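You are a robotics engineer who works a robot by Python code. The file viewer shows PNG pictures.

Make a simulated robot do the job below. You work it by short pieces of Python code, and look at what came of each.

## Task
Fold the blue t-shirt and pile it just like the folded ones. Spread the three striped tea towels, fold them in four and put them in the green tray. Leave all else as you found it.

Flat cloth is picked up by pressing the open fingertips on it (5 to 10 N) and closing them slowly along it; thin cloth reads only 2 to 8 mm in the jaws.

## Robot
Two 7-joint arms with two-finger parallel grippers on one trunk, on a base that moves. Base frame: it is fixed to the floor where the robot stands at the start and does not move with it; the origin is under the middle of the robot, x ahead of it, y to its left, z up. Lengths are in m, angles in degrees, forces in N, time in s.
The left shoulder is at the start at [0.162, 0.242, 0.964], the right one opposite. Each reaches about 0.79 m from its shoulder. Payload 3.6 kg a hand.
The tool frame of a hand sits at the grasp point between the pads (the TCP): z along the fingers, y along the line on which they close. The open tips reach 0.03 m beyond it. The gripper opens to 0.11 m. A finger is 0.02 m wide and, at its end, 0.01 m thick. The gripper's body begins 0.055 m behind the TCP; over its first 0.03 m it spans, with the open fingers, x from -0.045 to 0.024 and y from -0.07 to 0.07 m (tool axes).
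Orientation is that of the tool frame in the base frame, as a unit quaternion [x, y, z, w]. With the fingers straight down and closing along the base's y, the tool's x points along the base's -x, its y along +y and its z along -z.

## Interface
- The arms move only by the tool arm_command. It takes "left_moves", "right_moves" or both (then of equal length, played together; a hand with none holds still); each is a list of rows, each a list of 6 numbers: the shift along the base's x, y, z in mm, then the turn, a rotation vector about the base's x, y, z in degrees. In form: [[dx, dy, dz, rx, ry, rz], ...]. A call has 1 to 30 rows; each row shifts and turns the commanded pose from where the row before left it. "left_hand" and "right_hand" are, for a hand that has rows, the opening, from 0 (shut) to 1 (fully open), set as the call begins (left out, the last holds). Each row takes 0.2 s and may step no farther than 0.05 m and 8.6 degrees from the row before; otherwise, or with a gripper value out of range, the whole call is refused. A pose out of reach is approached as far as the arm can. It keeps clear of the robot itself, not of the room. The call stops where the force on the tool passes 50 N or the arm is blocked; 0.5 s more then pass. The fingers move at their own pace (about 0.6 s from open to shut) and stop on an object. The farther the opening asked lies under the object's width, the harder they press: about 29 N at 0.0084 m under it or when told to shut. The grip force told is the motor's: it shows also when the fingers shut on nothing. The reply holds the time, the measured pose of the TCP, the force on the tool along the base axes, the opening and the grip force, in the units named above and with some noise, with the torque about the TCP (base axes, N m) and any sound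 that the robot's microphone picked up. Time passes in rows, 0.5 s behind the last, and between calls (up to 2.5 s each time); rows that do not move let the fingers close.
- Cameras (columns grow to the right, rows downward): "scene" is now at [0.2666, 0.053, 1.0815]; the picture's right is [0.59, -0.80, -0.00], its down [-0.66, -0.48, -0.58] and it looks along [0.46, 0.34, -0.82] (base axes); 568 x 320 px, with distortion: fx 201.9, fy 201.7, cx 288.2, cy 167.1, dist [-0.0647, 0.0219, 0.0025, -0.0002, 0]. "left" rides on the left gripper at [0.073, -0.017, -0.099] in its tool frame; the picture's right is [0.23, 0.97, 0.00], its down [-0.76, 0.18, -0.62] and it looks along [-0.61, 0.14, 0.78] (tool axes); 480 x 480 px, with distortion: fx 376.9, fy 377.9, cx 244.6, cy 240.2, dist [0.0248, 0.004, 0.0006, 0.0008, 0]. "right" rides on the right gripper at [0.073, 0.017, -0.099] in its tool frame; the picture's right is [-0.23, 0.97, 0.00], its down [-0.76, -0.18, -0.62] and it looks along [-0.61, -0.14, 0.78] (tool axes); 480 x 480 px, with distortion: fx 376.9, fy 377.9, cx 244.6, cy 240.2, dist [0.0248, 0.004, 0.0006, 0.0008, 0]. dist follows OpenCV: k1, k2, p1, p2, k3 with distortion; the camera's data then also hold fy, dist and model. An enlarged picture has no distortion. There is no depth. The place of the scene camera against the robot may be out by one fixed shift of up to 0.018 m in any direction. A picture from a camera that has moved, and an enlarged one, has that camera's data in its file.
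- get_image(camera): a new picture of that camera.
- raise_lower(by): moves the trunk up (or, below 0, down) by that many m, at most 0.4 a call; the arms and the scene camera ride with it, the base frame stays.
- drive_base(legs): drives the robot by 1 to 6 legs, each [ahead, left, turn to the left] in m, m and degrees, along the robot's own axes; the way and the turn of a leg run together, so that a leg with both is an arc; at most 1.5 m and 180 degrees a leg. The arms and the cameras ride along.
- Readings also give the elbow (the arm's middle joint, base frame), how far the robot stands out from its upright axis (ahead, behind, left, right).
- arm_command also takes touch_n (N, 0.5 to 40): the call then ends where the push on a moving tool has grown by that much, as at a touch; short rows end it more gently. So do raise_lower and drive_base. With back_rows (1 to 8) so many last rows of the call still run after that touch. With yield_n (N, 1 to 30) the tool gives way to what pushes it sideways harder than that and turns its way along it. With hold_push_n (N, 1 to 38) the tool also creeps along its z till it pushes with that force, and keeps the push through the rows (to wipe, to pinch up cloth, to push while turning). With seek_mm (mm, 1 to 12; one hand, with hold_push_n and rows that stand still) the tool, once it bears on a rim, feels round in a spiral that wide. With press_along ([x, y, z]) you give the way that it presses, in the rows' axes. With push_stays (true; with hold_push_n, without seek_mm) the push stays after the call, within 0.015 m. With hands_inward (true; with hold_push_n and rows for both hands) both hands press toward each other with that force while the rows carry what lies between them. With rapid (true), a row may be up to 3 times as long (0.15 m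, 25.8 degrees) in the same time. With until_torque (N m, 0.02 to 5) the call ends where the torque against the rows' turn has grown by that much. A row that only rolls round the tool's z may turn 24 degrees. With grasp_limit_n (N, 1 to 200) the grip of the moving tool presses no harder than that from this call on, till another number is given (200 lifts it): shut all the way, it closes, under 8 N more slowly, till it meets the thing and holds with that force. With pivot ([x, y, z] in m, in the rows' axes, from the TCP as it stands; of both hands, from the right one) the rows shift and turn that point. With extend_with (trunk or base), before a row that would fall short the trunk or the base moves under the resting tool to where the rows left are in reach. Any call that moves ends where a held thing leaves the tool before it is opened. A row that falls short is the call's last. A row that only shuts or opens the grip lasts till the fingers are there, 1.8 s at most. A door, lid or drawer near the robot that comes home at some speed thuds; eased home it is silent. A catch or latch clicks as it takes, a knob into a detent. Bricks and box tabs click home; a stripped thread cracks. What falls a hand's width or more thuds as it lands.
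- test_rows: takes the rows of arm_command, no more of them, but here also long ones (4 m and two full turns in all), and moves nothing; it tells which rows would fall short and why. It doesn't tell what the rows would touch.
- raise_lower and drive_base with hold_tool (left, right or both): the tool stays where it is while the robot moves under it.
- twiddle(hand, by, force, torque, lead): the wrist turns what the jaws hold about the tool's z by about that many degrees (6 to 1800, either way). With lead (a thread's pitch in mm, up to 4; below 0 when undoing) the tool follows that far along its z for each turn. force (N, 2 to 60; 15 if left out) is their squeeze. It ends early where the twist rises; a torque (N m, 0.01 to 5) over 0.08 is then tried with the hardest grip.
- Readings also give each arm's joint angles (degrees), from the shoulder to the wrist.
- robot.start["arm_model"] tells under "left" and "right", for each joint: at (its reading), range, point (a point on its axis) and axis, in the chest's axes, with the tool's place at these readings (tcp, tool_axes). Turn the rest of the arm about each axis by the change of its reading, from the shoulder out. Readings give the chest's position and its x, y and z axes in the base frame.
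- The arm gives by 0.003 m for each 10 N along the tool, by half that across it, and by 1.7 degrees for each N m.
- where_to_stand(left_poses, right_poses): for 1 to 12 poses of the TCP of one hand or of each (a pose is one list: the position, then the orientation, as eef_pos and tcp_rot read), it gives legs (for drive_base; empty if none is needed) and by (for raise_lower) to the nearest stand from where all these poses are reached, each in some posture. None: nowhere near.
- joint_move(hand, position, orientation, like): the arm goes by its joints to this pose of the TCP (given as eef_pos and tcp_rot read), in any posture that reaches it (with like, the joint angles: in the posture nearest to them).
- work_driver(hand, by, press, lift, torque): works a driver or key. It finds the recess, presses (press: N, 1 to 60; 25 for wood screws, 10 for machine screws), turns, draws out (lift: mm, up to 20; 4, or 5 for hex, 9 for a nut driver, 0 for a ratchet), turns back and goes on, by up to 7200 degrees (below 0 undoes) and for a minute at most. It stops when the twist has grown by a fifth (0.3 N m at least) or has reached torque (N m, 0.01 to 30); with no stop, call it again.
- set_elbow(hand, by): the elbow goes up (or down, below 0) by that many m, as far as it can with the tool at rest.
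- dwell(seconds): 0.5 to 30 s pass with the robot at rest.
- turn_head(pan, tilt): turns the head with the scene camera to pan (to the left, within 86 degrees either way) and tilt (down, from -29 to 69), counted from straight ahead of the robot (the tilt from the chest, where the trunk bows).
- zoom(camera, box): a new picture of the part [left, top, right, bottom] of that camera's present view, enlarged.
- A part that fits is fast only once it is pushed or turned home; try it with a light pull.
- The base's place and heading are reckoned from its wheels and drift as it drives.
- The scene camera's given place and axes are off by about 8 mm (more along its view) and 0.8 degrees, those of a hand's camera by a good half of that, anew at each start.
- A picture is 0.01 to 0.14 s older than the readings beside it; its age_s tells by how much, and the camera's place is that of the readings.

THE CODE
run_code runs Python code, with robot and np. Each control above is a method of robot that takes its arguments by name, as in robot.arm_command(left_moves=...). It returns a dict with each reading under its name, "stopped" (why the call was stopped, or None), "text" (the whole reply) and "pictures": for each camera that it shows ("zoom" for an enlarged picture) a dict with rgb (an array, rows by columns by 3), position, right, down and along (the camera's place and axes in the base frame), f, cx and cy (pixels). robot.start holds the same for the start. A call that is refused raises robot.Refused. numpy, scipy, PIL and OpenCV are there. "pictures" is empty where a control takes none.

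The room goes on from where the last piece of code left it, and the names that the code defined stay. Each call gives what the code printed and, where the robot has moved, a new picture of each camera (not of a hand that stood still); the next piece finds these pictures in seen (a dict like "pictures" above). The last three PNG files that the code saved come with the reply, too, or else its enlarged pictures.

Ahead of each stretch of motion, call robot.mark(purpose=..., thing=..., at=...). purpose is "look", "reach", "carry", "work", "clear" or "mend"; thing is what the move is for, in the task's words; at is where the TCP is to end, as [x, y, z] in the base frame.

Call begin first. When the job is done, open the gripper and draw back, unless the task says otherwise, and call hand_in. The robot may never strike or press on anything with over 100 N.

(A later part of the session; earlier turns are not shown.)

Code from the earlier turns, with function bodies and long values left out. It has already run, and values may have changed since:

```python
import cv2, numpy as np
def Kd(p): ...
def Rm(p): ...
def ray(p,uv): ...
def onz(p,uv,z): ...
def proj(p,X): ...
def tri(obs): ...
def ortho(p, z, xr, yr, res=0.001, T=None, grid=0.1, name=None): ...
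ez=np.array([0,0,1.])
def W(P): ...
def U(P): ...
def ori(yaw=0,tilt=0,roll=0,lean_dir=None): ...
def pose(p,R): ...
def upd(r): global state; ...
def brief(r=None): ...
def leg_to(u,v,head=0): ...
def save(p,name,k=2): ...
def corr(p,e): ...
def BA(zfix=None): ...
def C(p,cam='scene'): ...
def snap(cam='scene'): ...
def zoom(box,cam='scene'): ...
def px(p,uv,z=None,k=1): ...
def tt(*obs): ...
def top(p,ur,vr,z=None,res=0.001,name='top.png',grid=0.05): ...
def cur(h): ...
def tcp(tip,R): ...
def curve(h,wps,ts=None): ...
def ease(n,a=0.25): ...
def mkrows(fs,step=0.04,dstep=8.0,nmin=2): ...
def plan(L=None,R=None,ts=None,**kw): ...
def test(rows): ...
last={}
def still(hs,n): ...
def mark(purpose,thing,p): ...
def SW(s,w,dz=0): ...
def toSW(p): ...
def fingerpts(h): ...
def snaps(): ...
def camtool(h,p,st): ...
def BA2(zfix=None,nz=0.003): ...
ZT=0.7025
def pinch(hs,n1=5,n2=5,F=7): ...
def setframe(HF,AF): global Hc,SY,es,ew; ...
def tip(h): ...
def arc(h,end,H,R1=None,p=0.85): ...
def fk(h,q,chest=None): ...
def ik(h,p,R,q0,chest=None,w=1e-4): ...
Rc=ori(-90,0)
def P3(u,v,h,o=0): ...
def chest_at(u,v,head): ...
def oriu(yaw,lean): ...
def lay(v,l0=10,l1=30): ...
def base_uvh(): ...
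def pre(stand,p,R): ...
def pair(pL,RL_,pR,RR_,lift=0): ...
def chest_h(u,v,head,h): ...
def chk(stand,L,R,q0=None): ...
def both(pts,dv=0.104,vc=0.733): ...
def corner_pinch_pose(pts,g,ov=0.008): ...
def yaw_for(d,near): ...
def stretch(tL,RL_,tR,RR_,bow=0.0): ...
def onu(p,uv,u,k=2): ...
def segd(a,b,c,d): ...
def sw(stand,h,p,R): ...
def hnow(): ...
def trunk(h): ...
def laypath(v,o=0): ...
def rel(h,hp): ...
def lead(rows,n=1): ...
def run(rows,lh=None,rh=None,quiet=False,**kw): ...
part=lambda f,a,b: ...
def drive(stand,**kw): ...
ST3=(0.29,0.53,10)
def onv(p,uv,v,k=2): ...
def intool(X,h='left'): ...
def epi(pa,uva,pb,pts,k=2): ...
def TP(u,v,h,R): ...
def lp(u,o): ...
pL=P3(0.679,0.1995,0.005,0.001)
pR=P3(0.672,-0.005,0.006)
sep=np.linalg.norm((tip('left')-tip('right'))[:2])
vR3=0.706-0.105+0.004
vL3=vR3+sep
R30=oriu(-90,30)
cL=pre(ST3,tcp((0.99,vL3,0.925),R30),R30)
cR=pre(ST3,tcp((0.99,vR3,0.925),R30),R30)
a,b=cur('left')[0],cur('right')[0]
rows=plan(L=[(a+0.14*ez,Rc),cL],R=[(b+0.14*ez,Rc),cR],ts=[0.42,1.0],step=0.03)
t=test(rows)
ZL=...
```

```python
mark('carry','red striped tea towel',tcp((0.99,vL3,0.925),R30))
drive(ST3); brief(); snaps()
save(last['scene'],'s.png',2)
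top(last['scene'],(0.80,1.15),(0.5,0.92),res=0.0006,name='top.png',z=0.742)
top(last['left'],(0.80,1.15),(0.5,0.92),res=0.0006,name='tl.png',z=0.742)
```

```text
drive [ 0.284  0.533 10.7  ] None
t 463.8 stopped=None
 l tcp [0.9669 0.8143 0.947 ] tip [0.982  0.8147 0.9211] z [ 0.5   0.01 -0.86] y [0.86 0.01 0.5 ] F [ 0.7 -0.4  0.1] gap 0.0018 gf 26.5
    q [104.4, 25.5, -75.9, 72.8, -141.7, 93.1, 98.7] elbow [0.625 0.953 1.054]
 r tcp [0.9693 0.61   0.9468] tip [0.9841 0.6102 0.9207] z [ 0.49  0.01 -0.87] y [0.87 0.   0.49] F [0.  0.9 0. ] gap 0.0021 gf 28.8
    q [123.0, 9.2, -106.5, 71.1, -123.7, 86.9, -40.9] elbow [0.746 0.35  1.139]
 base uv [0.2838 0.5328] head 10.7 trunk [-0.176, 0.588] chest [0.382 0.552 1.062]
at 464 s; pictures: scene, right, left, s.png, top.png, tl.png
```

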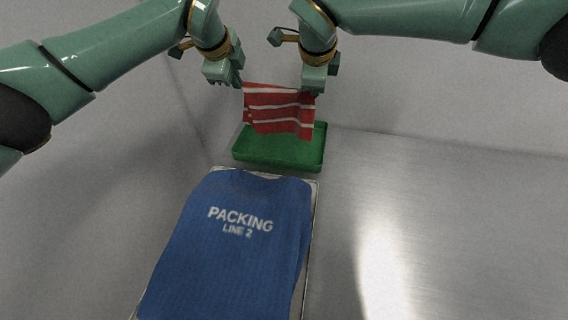

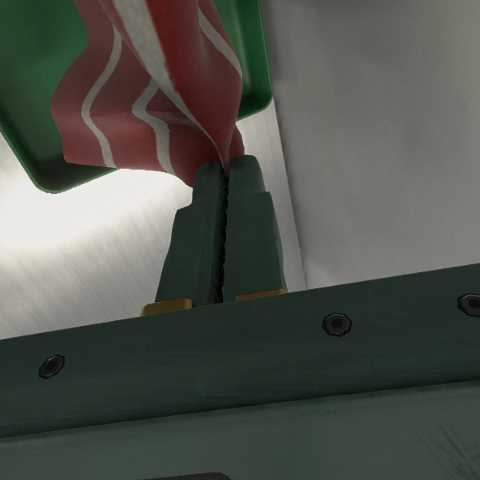

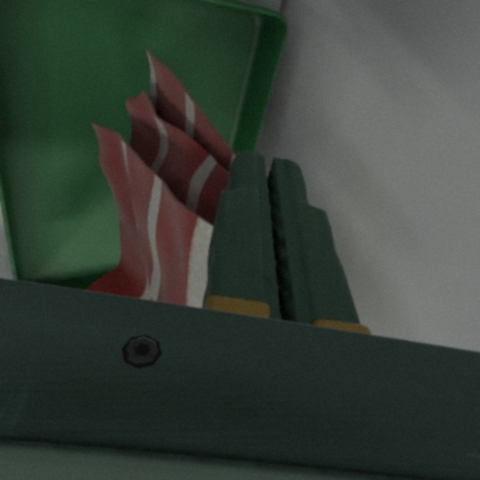

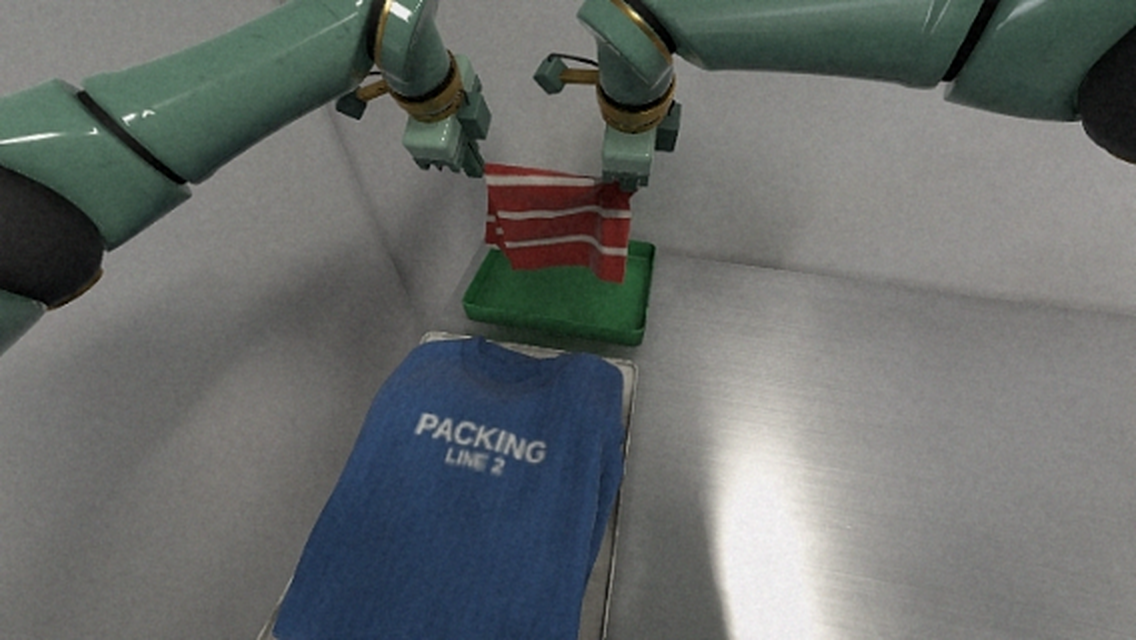

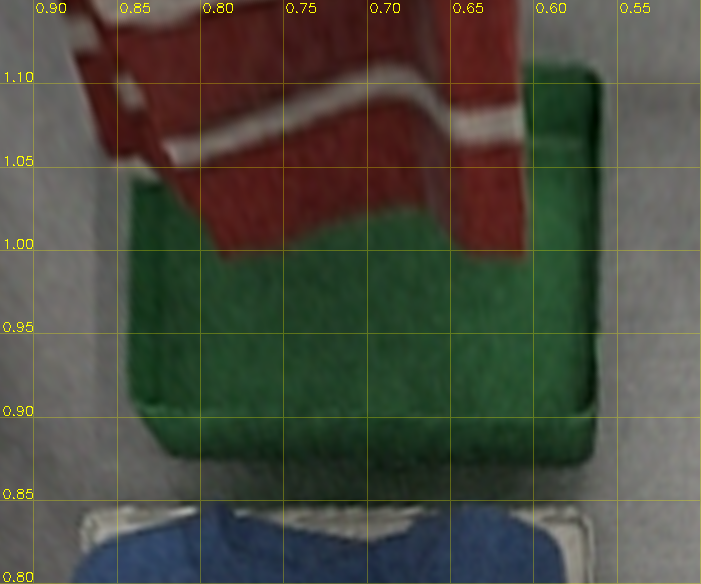

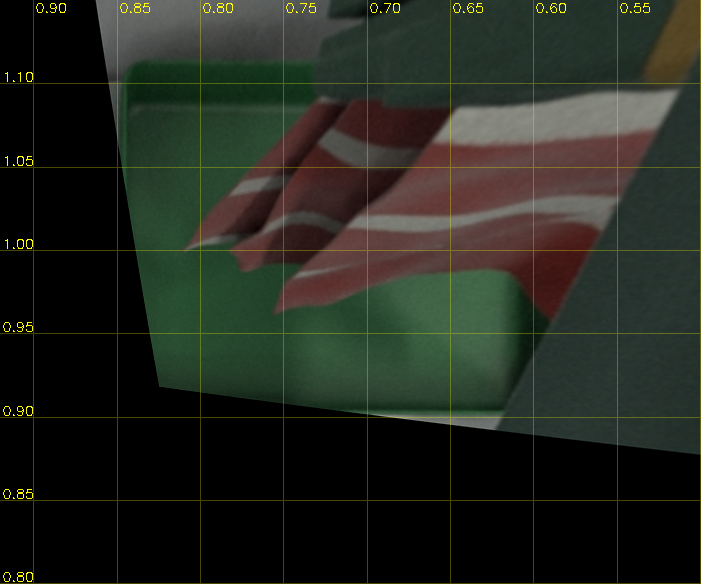

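```python
def traypath(v,hf,o=0):
    return [TP(1.085,v,hf+0.158+o,oriu(-90,40)),TP(1.052,v,hf+0.128+o,oriu(-90,34)),TP(1.01,v,hf+0.098+o,oriu(-90,24)),TP(0.975,v,hf+0.055+o,oriu(-90,15)),TP(0.958,v,hf+0.013+o,oriu(-90,10))]
rows=plan(L=traypath(0.8095,0.004,0.001),R=traypath(0.603,0.004),ts=[0.36,0.53,0.69,0.85,1.0],step=0.025)
t=test(rows)
if 'short' not in t:
    mark('carry','red striped tea towel',traypath(0.8095,0.004)[-1][0])
    run(rows); snaps()
    ZC=zoom([210,100,350,190],'scene'); save(ZC,'ZC.png',2)
```

```text
18 rows: every row is in reach
t 468.8 stopped=None
 l tcp [0.953  0.8082 0.7501] tip [0.9582 0.8081 0.7206] z [ 0.17 -0.   -0.98] y [0.98 0.   0.17] F [ 0.3 -0.5  0.4] gap 0.0018 gf 26.8
    q [90.4, 12.8, -79.8, 45.6, -135.3, 88.6, 86.3] elbow [0.643 0.888 0.977]
 r tcp [0.9524 0.6027 0.7494] tip [0.9578 0.6028 0.7199] z [ 0.18  0.   -0.98] y [0.98 0.   0.18] F [-0.   0.9  1.1] gap 0.0021 gf 29.0
    q [100.9, 3.8, -107.3, 52.1, -115.5, 79.8, -50.9] elbow [0.749 0.382 1.019]
 base uv [0.2839 0.5325] head 10.7 trunk [-0.176, 0.588] chest [0.382 0.551 1.062]
at 469 s; pictures: scene, right, left, ZC.png
```

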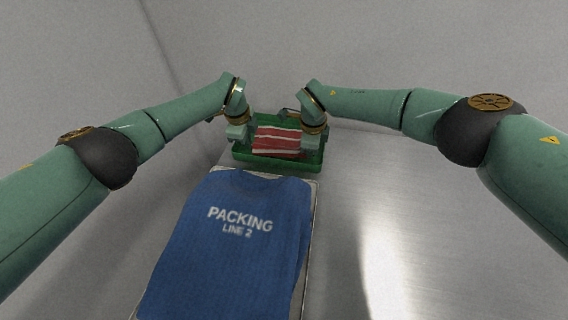

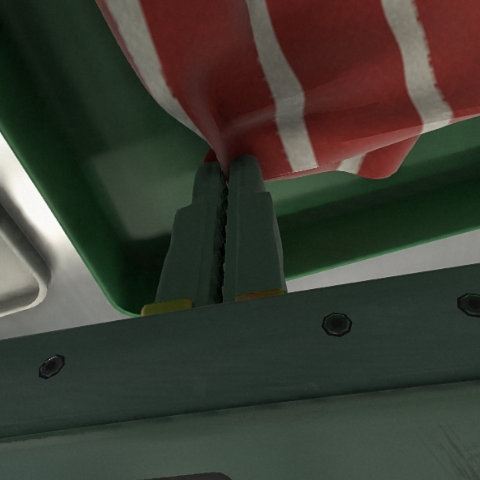

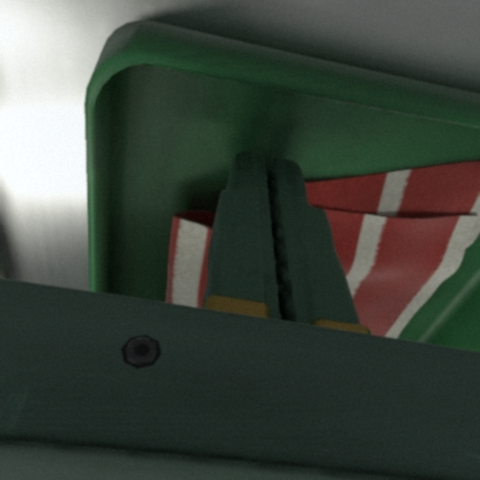

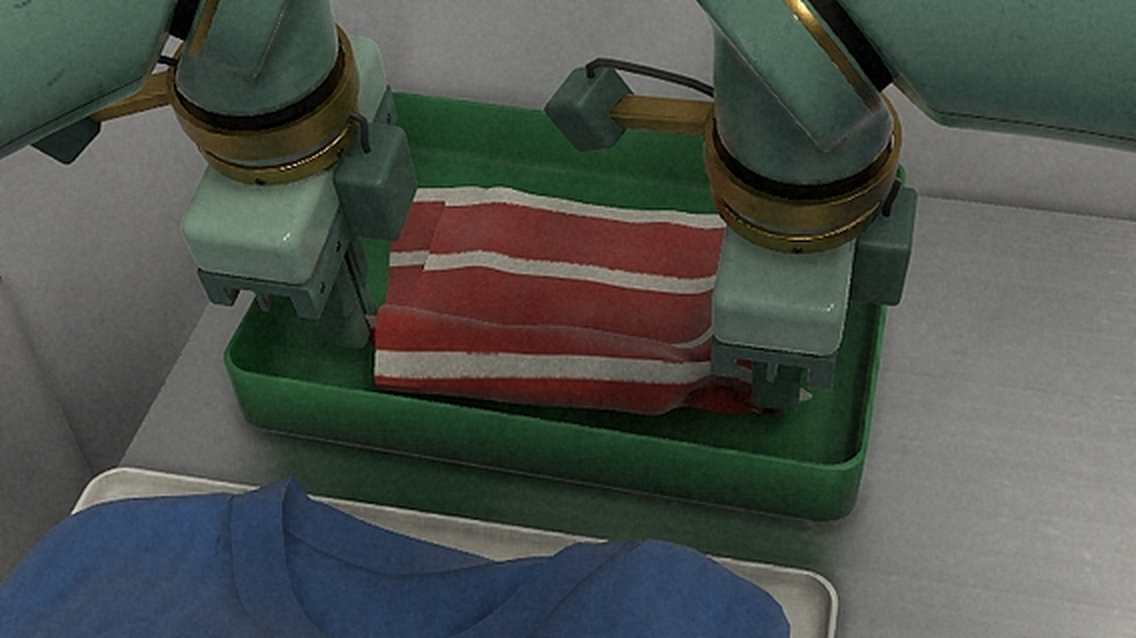

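```python
def upback(v,dv):
    return [TP(0.952,v+dv*0.3,0.024,oriu(-90,10)),TP(0.945,v+dv,0.075,oriu(-90,12)),TP(0.92,v+dv,0.17,oriu(-90,18))]
rows=plan(L=upback(0.8095,0.006),R=upback(0.603,-0.006),ts=[0.15,0.5,1.0],step=0.035)
t=test(rows)
if 'short' not in t:
    mark('clear','red striped tea towel',upback(0.8095,0.006)[-1][0])
    run(lead(rows),lh=0.24,rh=0.24); snaps()
    ZC=zoom([220,105,340,180],'scene'); save(ZC,'ZC.png',2)
    save(last['left'],'l.png',2); save(last['right'],'r.png',2)
```

```text
7 rows: every row is in reach
t 471.1 stopped=None
 l tcp [0.91   0.8165 0.901 ] tip [0.9193 0.8166 0.8725] z [ 0.31  0.   -0.95] y [0.95 0.   0.31] F [0.7 0.  0.3] gap 0.0268 gf 0.1
    q [102.4, 30.1, -79.1, 80.7, -137.9, 101.6, 97.6] elbow [0.611 0.973 1.043]
 r tcp [0.9105 0.5969 0.9014] tip [0.9195 0.5969 0.8728] z [ 0.3  -0.   -0.95] y [ 0.95 -0.    0.3 ] F [0.1 0.6 0.1] gap 0.0260 gf 0.0
    q [120.7, 13.1, -106.3, 80.6, -118.0, 90.5, -38.3] elbow [0.75  0.329 1.126]
 base uv [0.2839 0.5325] head 10.7 trunk [-0.176, 0.588] chest [0.382 0.551 1.062]
at 471 s; pictures: scene, right, left, ZC.png, l.png, r.png
```

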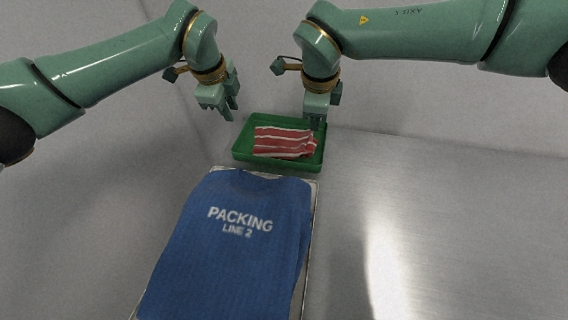

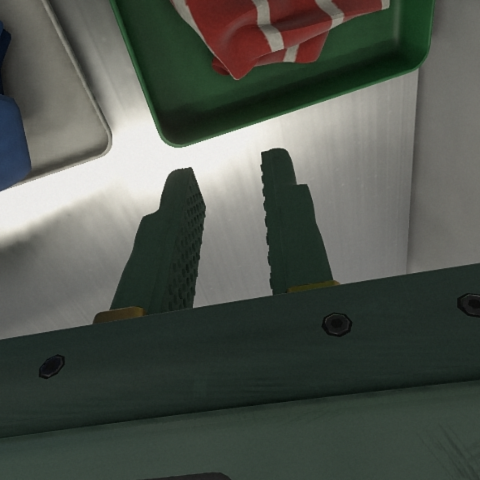

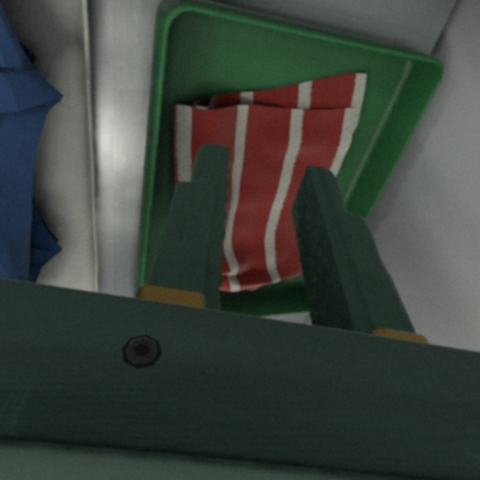

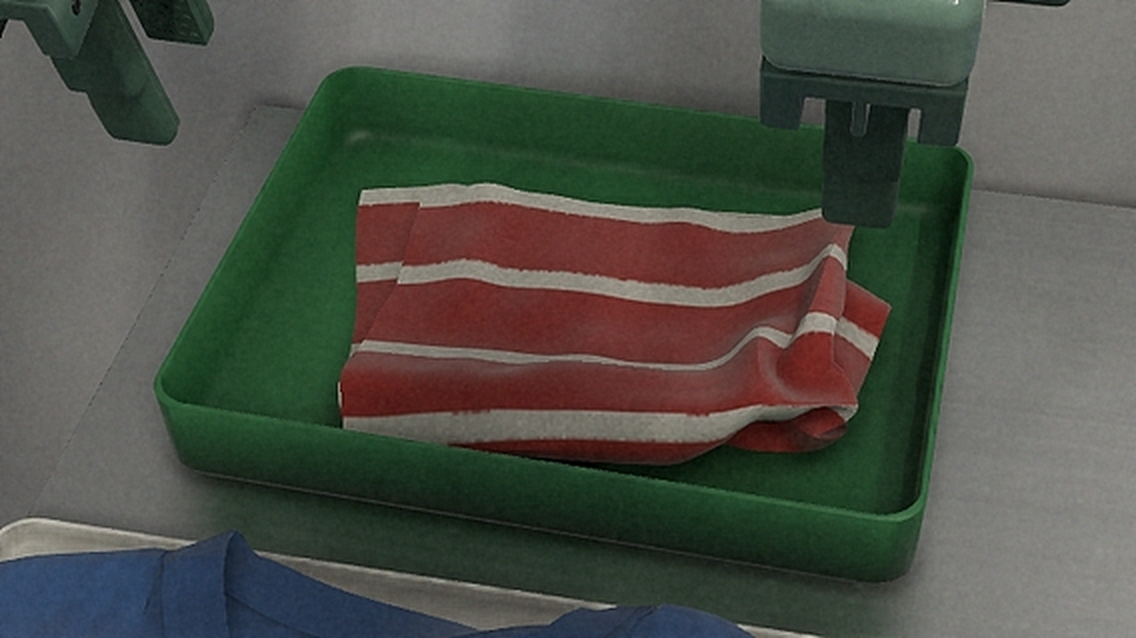

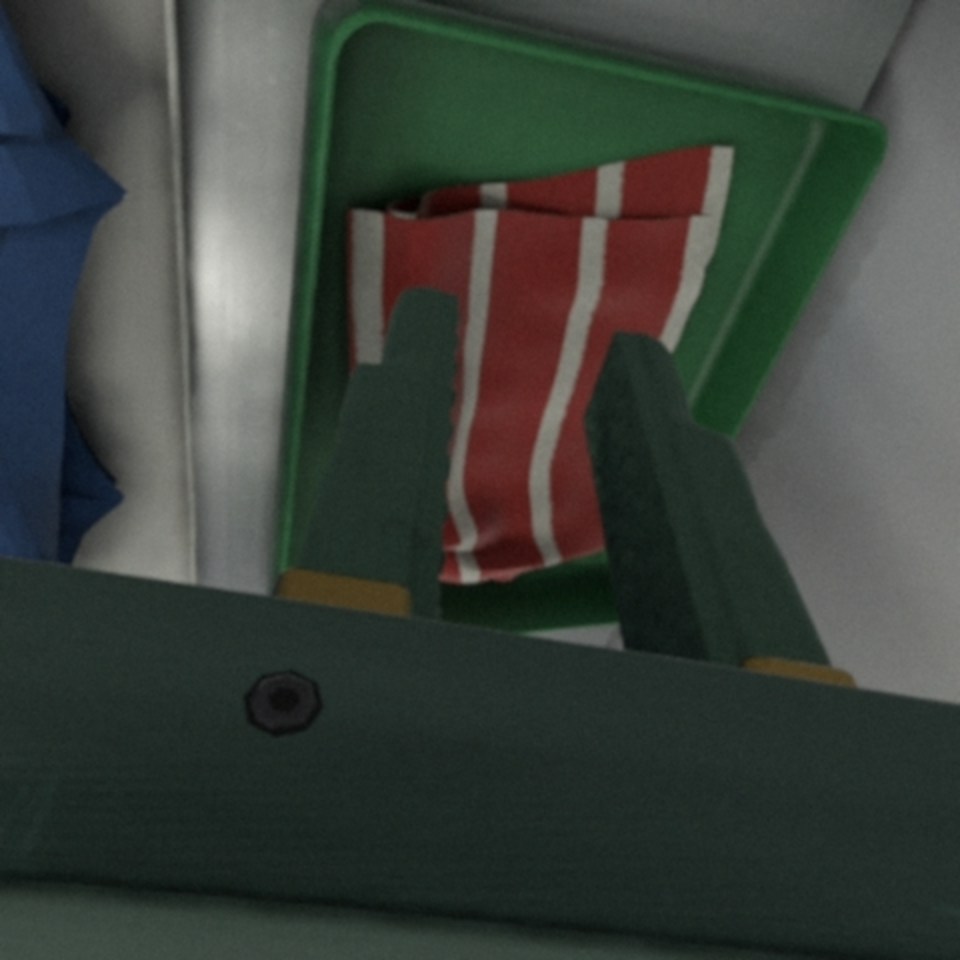

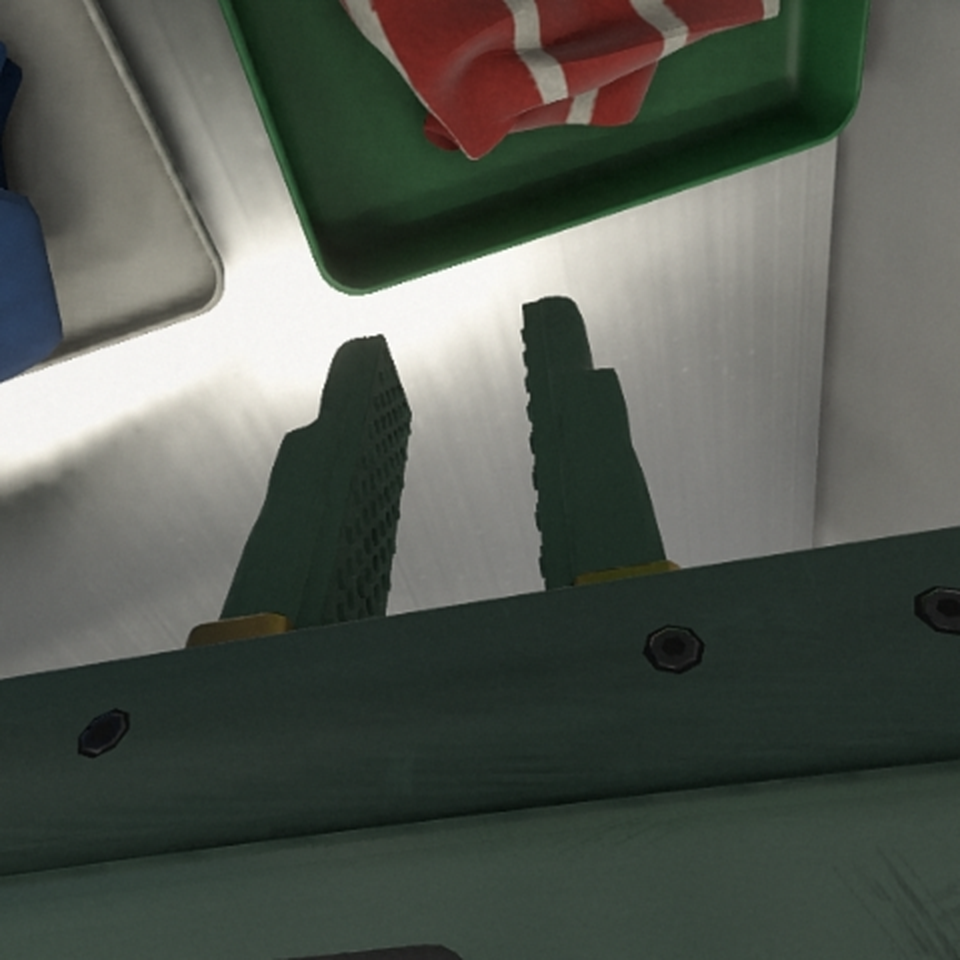

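```python
ZL=zoom([160,50,380,270],'left'); save(ZL,'ZL.png',2)
ZR=zoom([165,0,395,130],'right'); save(ZR,'ZR.png',2)
ZC=zoom([245,120,325,165],'scene'); save(ZC,'ZC.png',2)
top(last['left'],(0.89,1.12),(0.68,0.86),res=0.0003,name='tl.png',grid=0.02,z=0.712)
```

```text
at 471 s; pictures: ZR.png, ZC.png, tl.png
```

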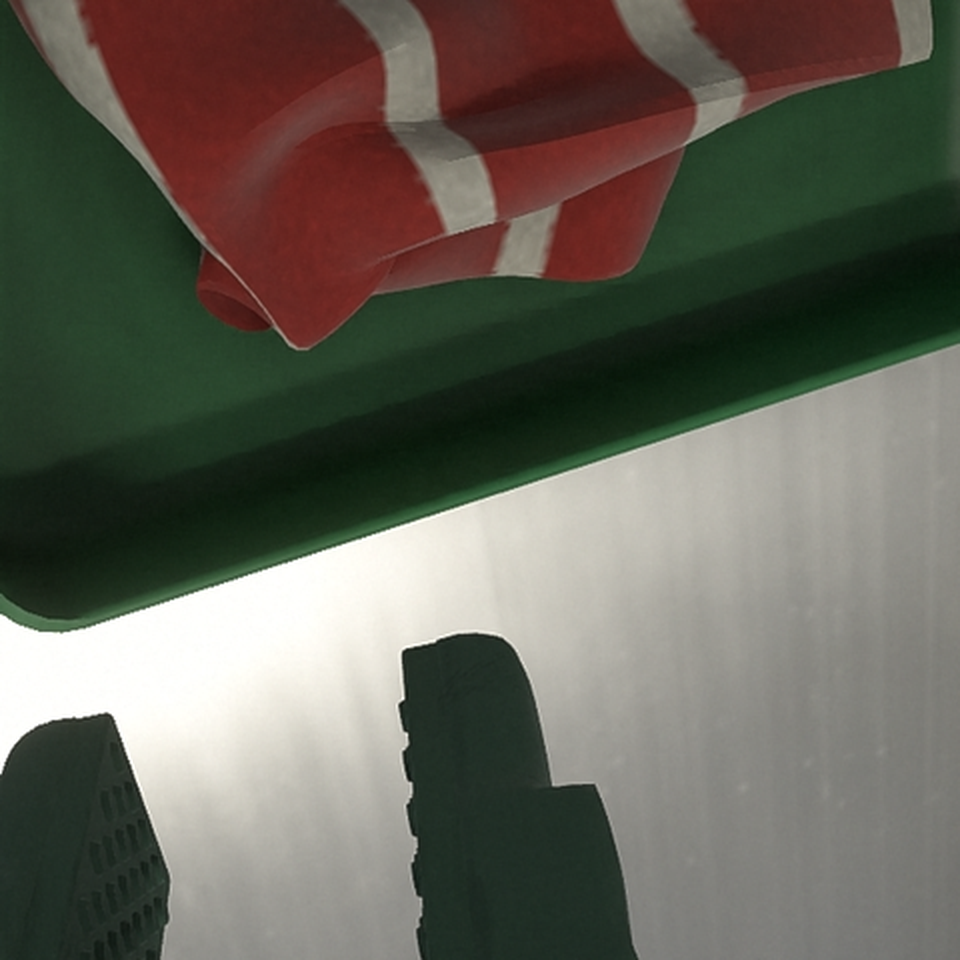

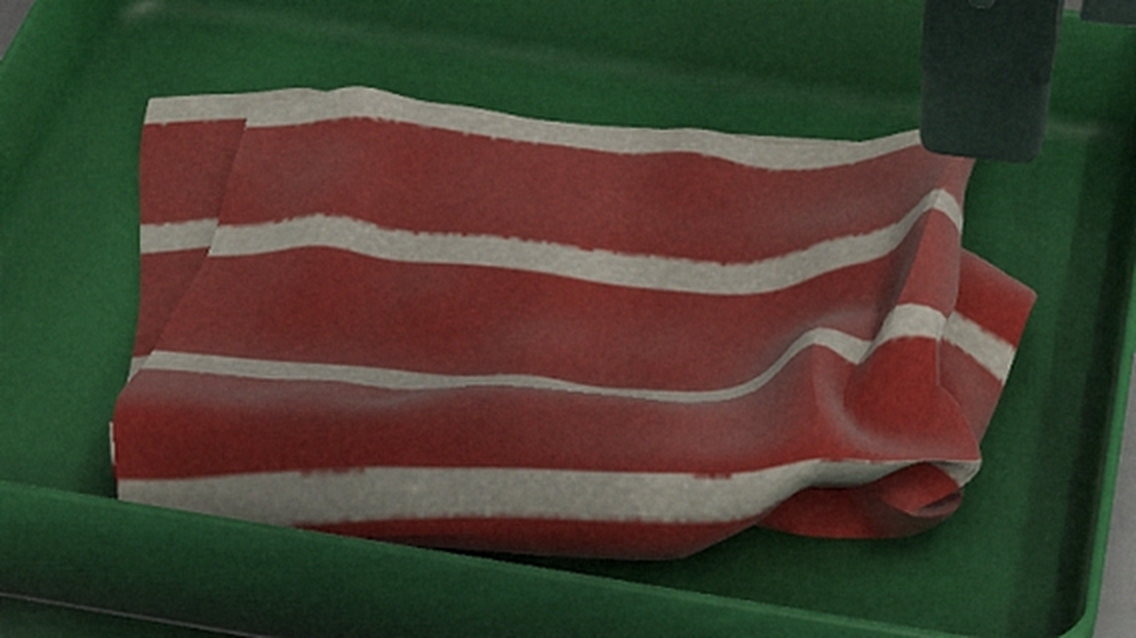

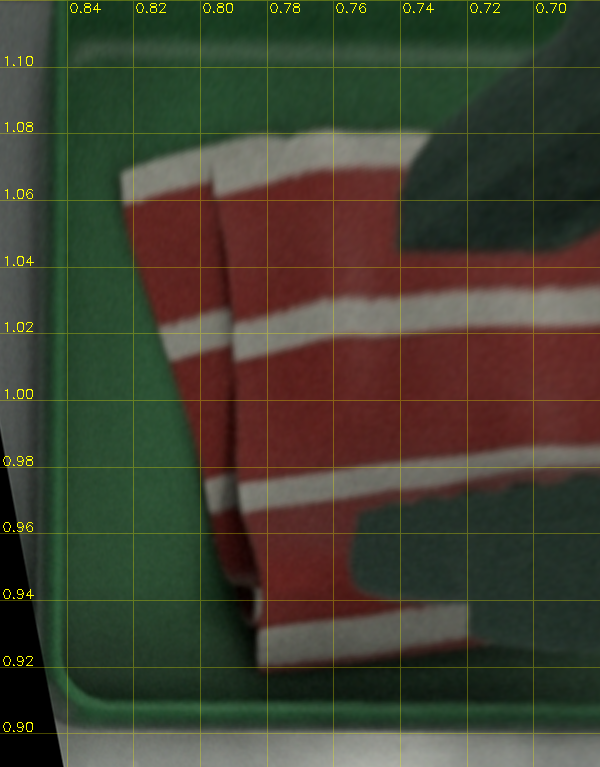

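```python
print('corner',tt((ZR,(303,348),2),(ZC,(978,466),2)))
ridge=[(978,466),(930,460),(870,463),(815,465),(760,485),(690,495),(500,495)]
for uv in [(260,305),(205,245),(150,165),(90,70),(40,0)]: print(uv,epi(ZR,uv,ZC,ridge))
print('tuck',tt((ZR,(262,328),2),(ZC,(962,497),2)),tt((ZR,(197,295),2),(ZC,(905,512),2)))
print('stripe',tt((ZR,(470,228),2),(ZC,(945,325),2)),'bend',tt((ZR,(632,272),2),(ZC,(1036,295),2)))
save(ZL,'ZL.png',2)
```

```text
corner (array([0.9644, 0.5897, 0.7234]), array([0.0012, 0.0012]))
(260, 305) (array([0.9568, 0.6016, 0.7311]), np.float64(0.0001), array([919., 461.]))
(205, 245) (array([0.9497, 0.6137, 0.7351]), np.float64(0.0), array([862., 463.]))
(150, 165) (array([0.9445, 0.6268, 0.7354]), np.float64(0.0), array([798., 471.]))
(90, 70) (array([0.9402, 0.6404, 0.7315]), np.float64(0.0001), array([733., 489.]))
(40, 0) (array([0.9359, 0.6504, 0.732 ]), np.float64(0.0002), array([685., 495.]))
tuck (array([0.9596, 0.5928, 0.7174]), array([0.0018, 0.0018])) (array([0.9487, 0.6036, 0.7224]), array([0.0006, 0.0006]))
stripe (array([0.9933, 0.6024, 0.7371]), array([0.0019, 0.0019])) bend (array([1.0289, 0.5824, 0.7179]), array([0.0013, 0.0013]))
at 471 s; pictures: ZL.png
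```

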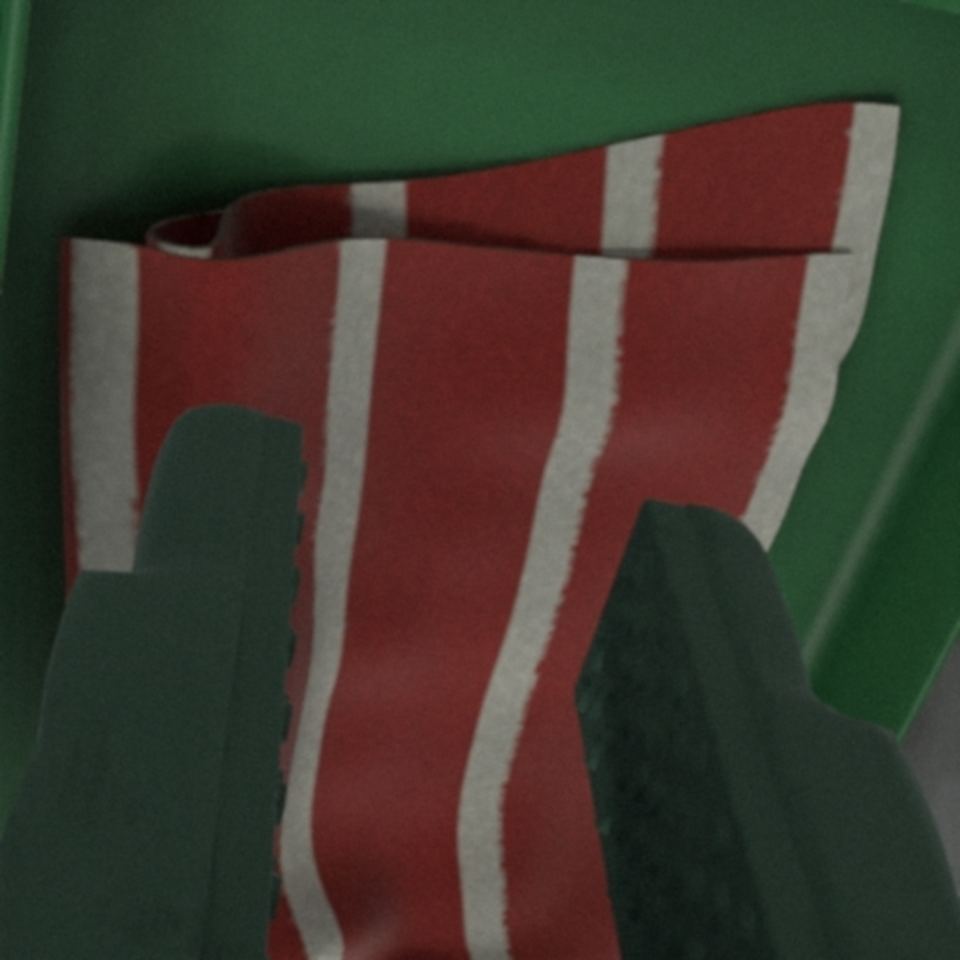

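```python
ledge=[(118,498),(116,470),(116,410),(130,385),(152,360),(180,310),(210,245),(247,120)]
for uv in [(66,240),(105,240),(140,247),(215,258),(290,248),(362,240),(600,257)]: print('outer',uv,epi(ZL,uv,ZC,ledge))
iedge=[(116,465),(110,440),(110,422),(122,395),(132,365),(138,330),(141,240),(147,100)]
for uv in [(150,237),(185,218),(230,208),(270,188),(378,183),(635,140),(898,105)]: print('inner',uv,epi(ZL,uv,ZC,iedge))
```

```text
outer (66, 240) (array([0.9221, 0.78  , 0.7155]), np.float64(0.0043), array([118., 498.]))
outer (105, 240) (array([0.9279, 0.7808, 0.7114]), np.float64(0.0022), array([118., 498.]))
outer (140, 247) (array([0.9327, 0.781 , 0.7088]), np.float64(0.0), array([118., 497.]))
outer (215, 258) (array([0.9434, 0.7836, 0.7175]), np.float64(0.0), array([116., 436.]))
outer (290, 248) (array([0.9564, 0.7863, 0.7163]), np.float64(0.0), array([122., 399.]))
outer (362, 240) (array([0.9713, 0.7872, 0.7105]), np.float64(0.0), array([141., 373.]))
outer (600, 257) (array([1.0225, 0.7868, 0.7033]), np.float64(0.0), array([206., 253.]))
inner (150, 237) (array([0.9347, 0.7831, 0.7145]), np.float64(0.0024), array([116., 465.]))
inner (185, 218) (array([0.9412, 0.7854, 0.7083]), np.float64(0.0016), array([116., 465.]))
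inner (230, 208) (array([0.9489, 0.7876, 0.7035]), np.float64(0.0), array([115., 460.]))
inner (270, 188) (array([0.956 , 0.7911, 0.7014]), np.float64(0.0), array([111., 443.]))
inner (378, 183) (array([0.9761, 0.794 , 0.7002]), np.float64(0.0), array([125., 386.]))
inner (635, 140) (array([1.0271, 0.8065, 0.695 ]), np.float64(0.0), array([140., 256.]))
inner (898, 105) (array([1.0799, 0.8207, 0.6967]), np.float64(0.0001), array([146., 114.]))
at 471 s; pictures: none, as the robot has not moved
```

```python
ST3=(0.31,0.533,10.7)
RLg=oriu(-90,3); RRg=oriu(-72,3)
gl=TP(0.951,0.786,0.011,RLg); gr=TP(0.957,0.620,0.0225,RRg)
chk(ST3+(0.09,),[gl,TP(1.052,0.79,0.018,oriu(-90,30))],[gr,TP(1.052,0.62,0.018,oriu(-90,30))])
mark('mend','red striped tea towel',gl[0])
drive(ST3)
rows=plan(L=[(gl[0]+0.06*ez,RLg),gl],R=[(gr[0]+0.06*ez,RRg),gr],ts=[0.55,1.0],step=0.028)
t=test(rows)
if 'short' not in t:
    run(rows,lh=0.04/0.11,rh=0.037/0.11,touch_n=None) if False else run(rows,lh=0.04/0.11,rh=0.037/0.11)
    snaps()
    ZC=zoom([235,120,335,176],'scene'); save(ZC,'ZC.png',2)
    save(last['left'],'l.png',2); save(last['right'],'r.png',2)
```

```text
(0.31, 0.533, 10.7, 0.09) l [0.95 0.79 0.74] [  91.   13.  -82.   50. -135.   96.   87.] err 0.0000 elbow [0.67 0.89 0.98]
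(0.31, 0.533, 10.7, 0.09) l [1.04 0.79 0.75] [  86.   10.  -75.   45. -143.   66.   99.] err 0.0000 elbow [0.67 0.87 0.95]
(0.31, 0.533, 10.7, 0.09) r [0.96 0.62 0.75] [ 101.    1. -107.   48. -110.   86.  -74.] err 0.0000 elbow [0.77 0.4  1.02]
(0.31, 0.533, 10.7, 0.09) r [1.04 0.62 0.75] [  98.   -1. -108.   46. -132.   67.  -38.] err 0.0000 elbow [0.77 0.41 1.  ]
drive [ 0.308  0.532 10.5  ] None
9 rows: every row is in reach
t 474.5 stopped=None
 l tcp [0.95   0.7857 0.7431] tip [0.9514 0.7857 0.7131] z [ 0.05  0.   -1.  ] y [1.   0.   0.05] F [0.3 0.  0.3] gap 0.0398 gf 0.1
    q [91.1, 11.9, -83.8, 48.3, -133.4, 95.7, 87.1] elbow [0.672 0.884 0.978]
 r tcp [0.9557 0.619  0.7543] tip [0.9572 0.6192 0.7243] z [ 0.05  0.01 -1.  ] y [0.95 0.31 0.05] F [0.1 0.7 0.2] gap 0.0369 gf 0.2
    q [101.8, 0.3, -108.7, 47.9, -107.6, 84.7, -74.2] elbow [0.772 0.4   1.024]
 base uv [0.3077 0.532 ] head 10.5 trunk [-0.176, 0.587] chest [0.409 0.552 1.062]
at 474 s; pictures: scene, right, left, ZC.png, l.png, r.png
```

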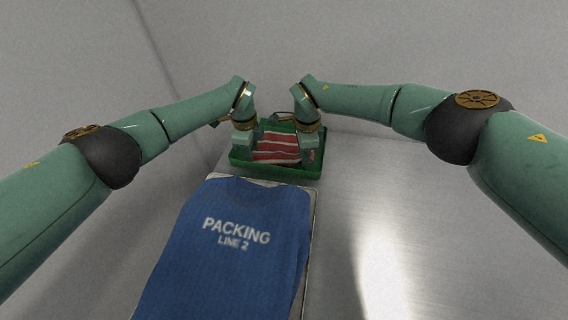

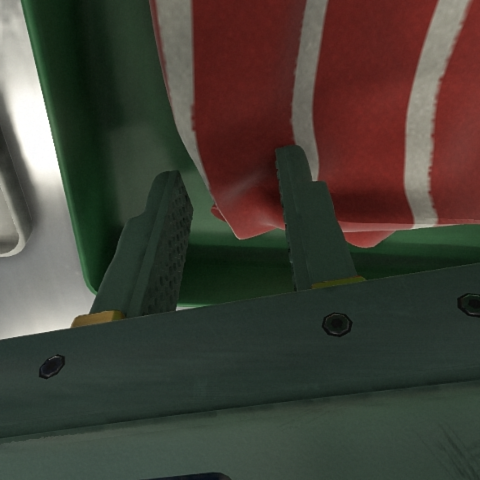

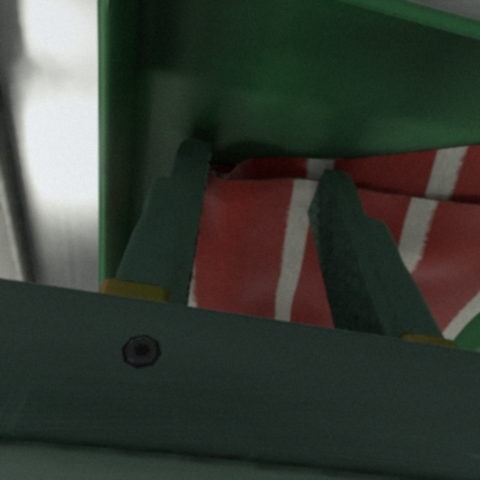

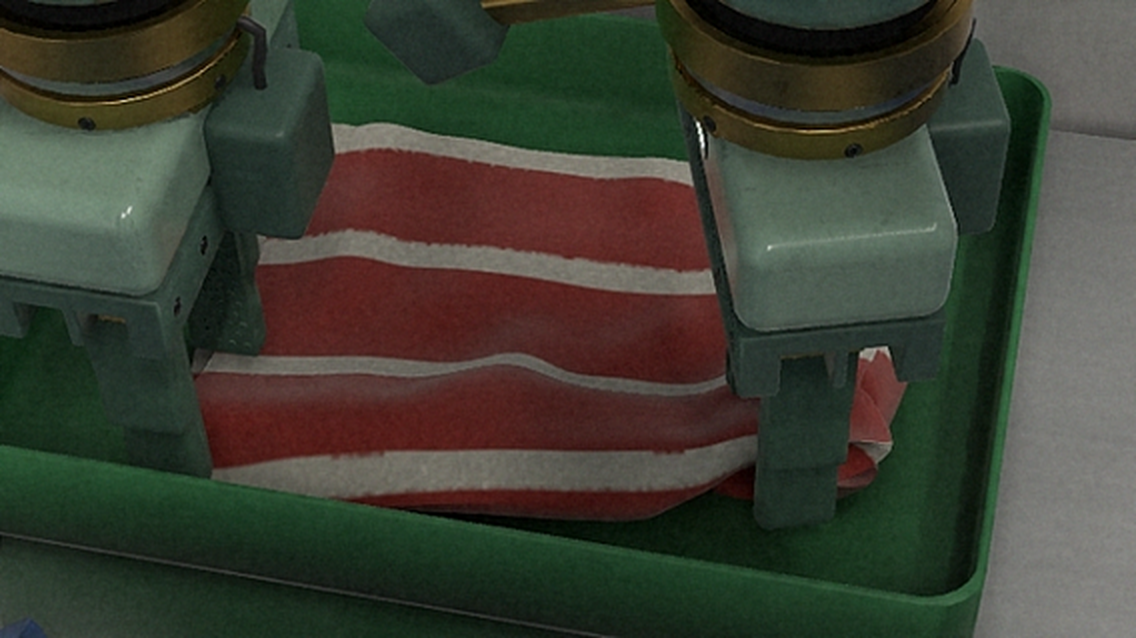

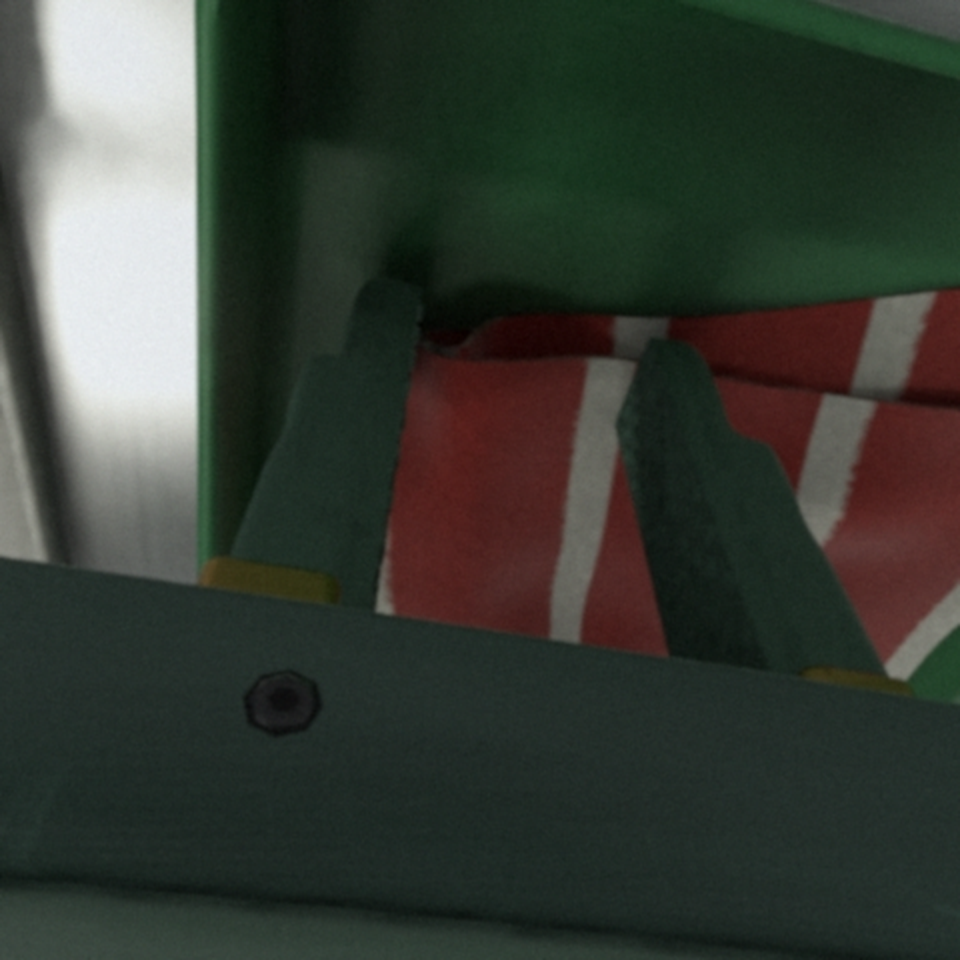

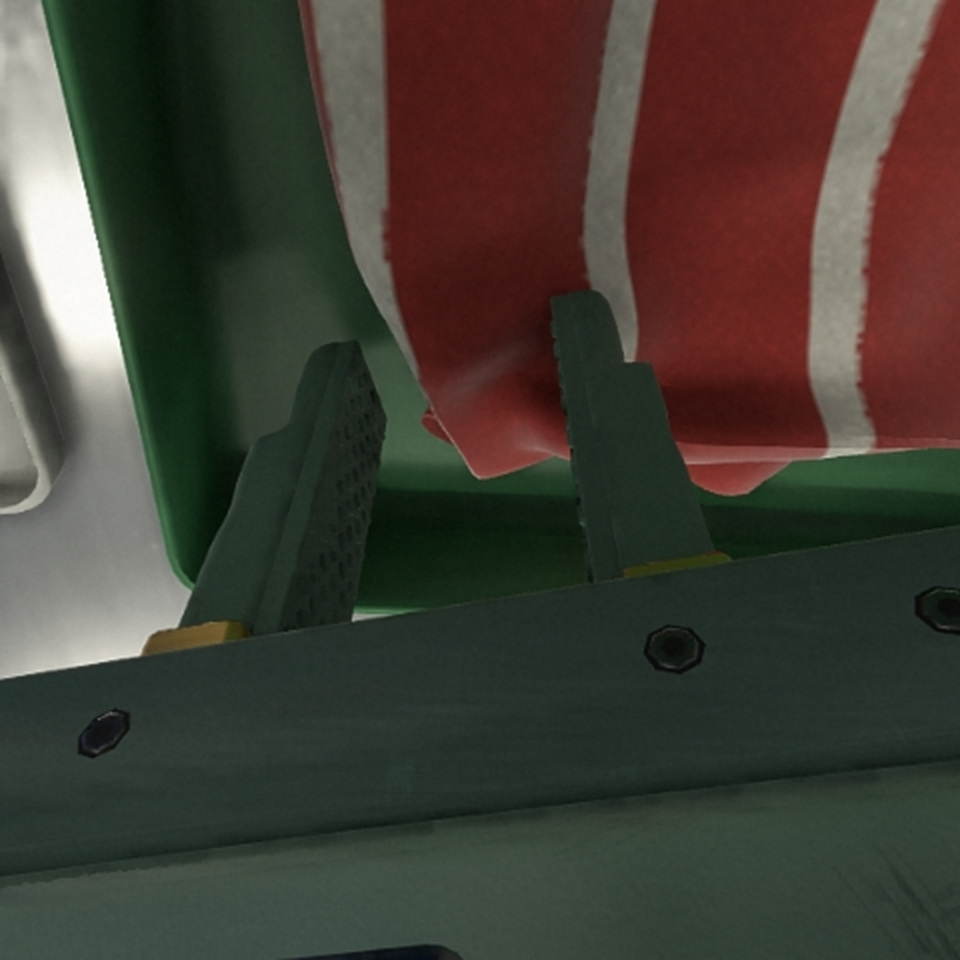

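```python
pinch(['left'],4,4,F=7)
run(still(['right'],3),rh=0,grasp_limit_n=25); snaps()
ZL=zoom([150,80,390,320],'left'); save(ZL,'ZL.png',2)
ZR=zoom([120,80,360,320],'right'); save(ZR,'ZR.png',2)
```

```text
push [([0.2, 0.8, 6.8], 0.7385)]
t 477.5 stopped=None
 l tcp [0.9501 0.7855 0.7387] tip [0.9518 0.7855 0.7087] z [ 0.05 -0.   -1.  ] y [1.   0.   0.05] F [-0.3  0.6  7.7] gap 0.0044 gf 29.1
    q [90.6, 11.8, -83.6, 47.8, -133.4, 94.8, 87.4] elbow [0.671 0.883 0.976]
 r tcp [0.9554 0.6191 0.7552] tip [0.957  0.6192 0.7252] z [ 0.05  0.   -1.  ] y [0.95 0.31 0.05] F [0.2 0.6 0.1] gap 0.0369 gf 0.0
    q [101.9, 0.4, -108.7, 47.9, -107.6, 84.7, -74.1] elbow [0.772 0.4   1.024]
 base uv [0.3077 0.532 ] head 10.5 trunk [-0.176, 0.587] chest [0.408 0.552 1.062]
t 479.6 stopped=None
 l tcp [0.9503 0.7855 0.7389] tip [0.952  0.7854 0.7089] z [ 0.05 -0.   -1.  ] y [1.   0.   0.05] F [-0.1  0.5  7.4] gap 0.0044 gf 29.1
    q [90.5, 11.8, -83.5, 47.8, -133.4, 94.8, 87.4] elbow [0.671 0.883 0.976]
 r tcp [0.9556 0.6194 0.7553] tip [0.9572 0.6196 0.7253] z [ 0.05  0.   -1.  ] y [0.95 0.31 0.05] F [0.3 0.6 0.5] gap 0.0073 gf 24.4
    q [101.8, 0.2, -108.7, 47.6, -107.5, 84.7, -74.4] elbow [0.771 0.4   1.023]
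 base uv [0.3077 0.532 ] head 10.5 trunk [-0.176, 0.587] chest [0.408 0.552 1.062]
at 480 s; pictures: scene, right, left, ZL.png, ZR.png
```

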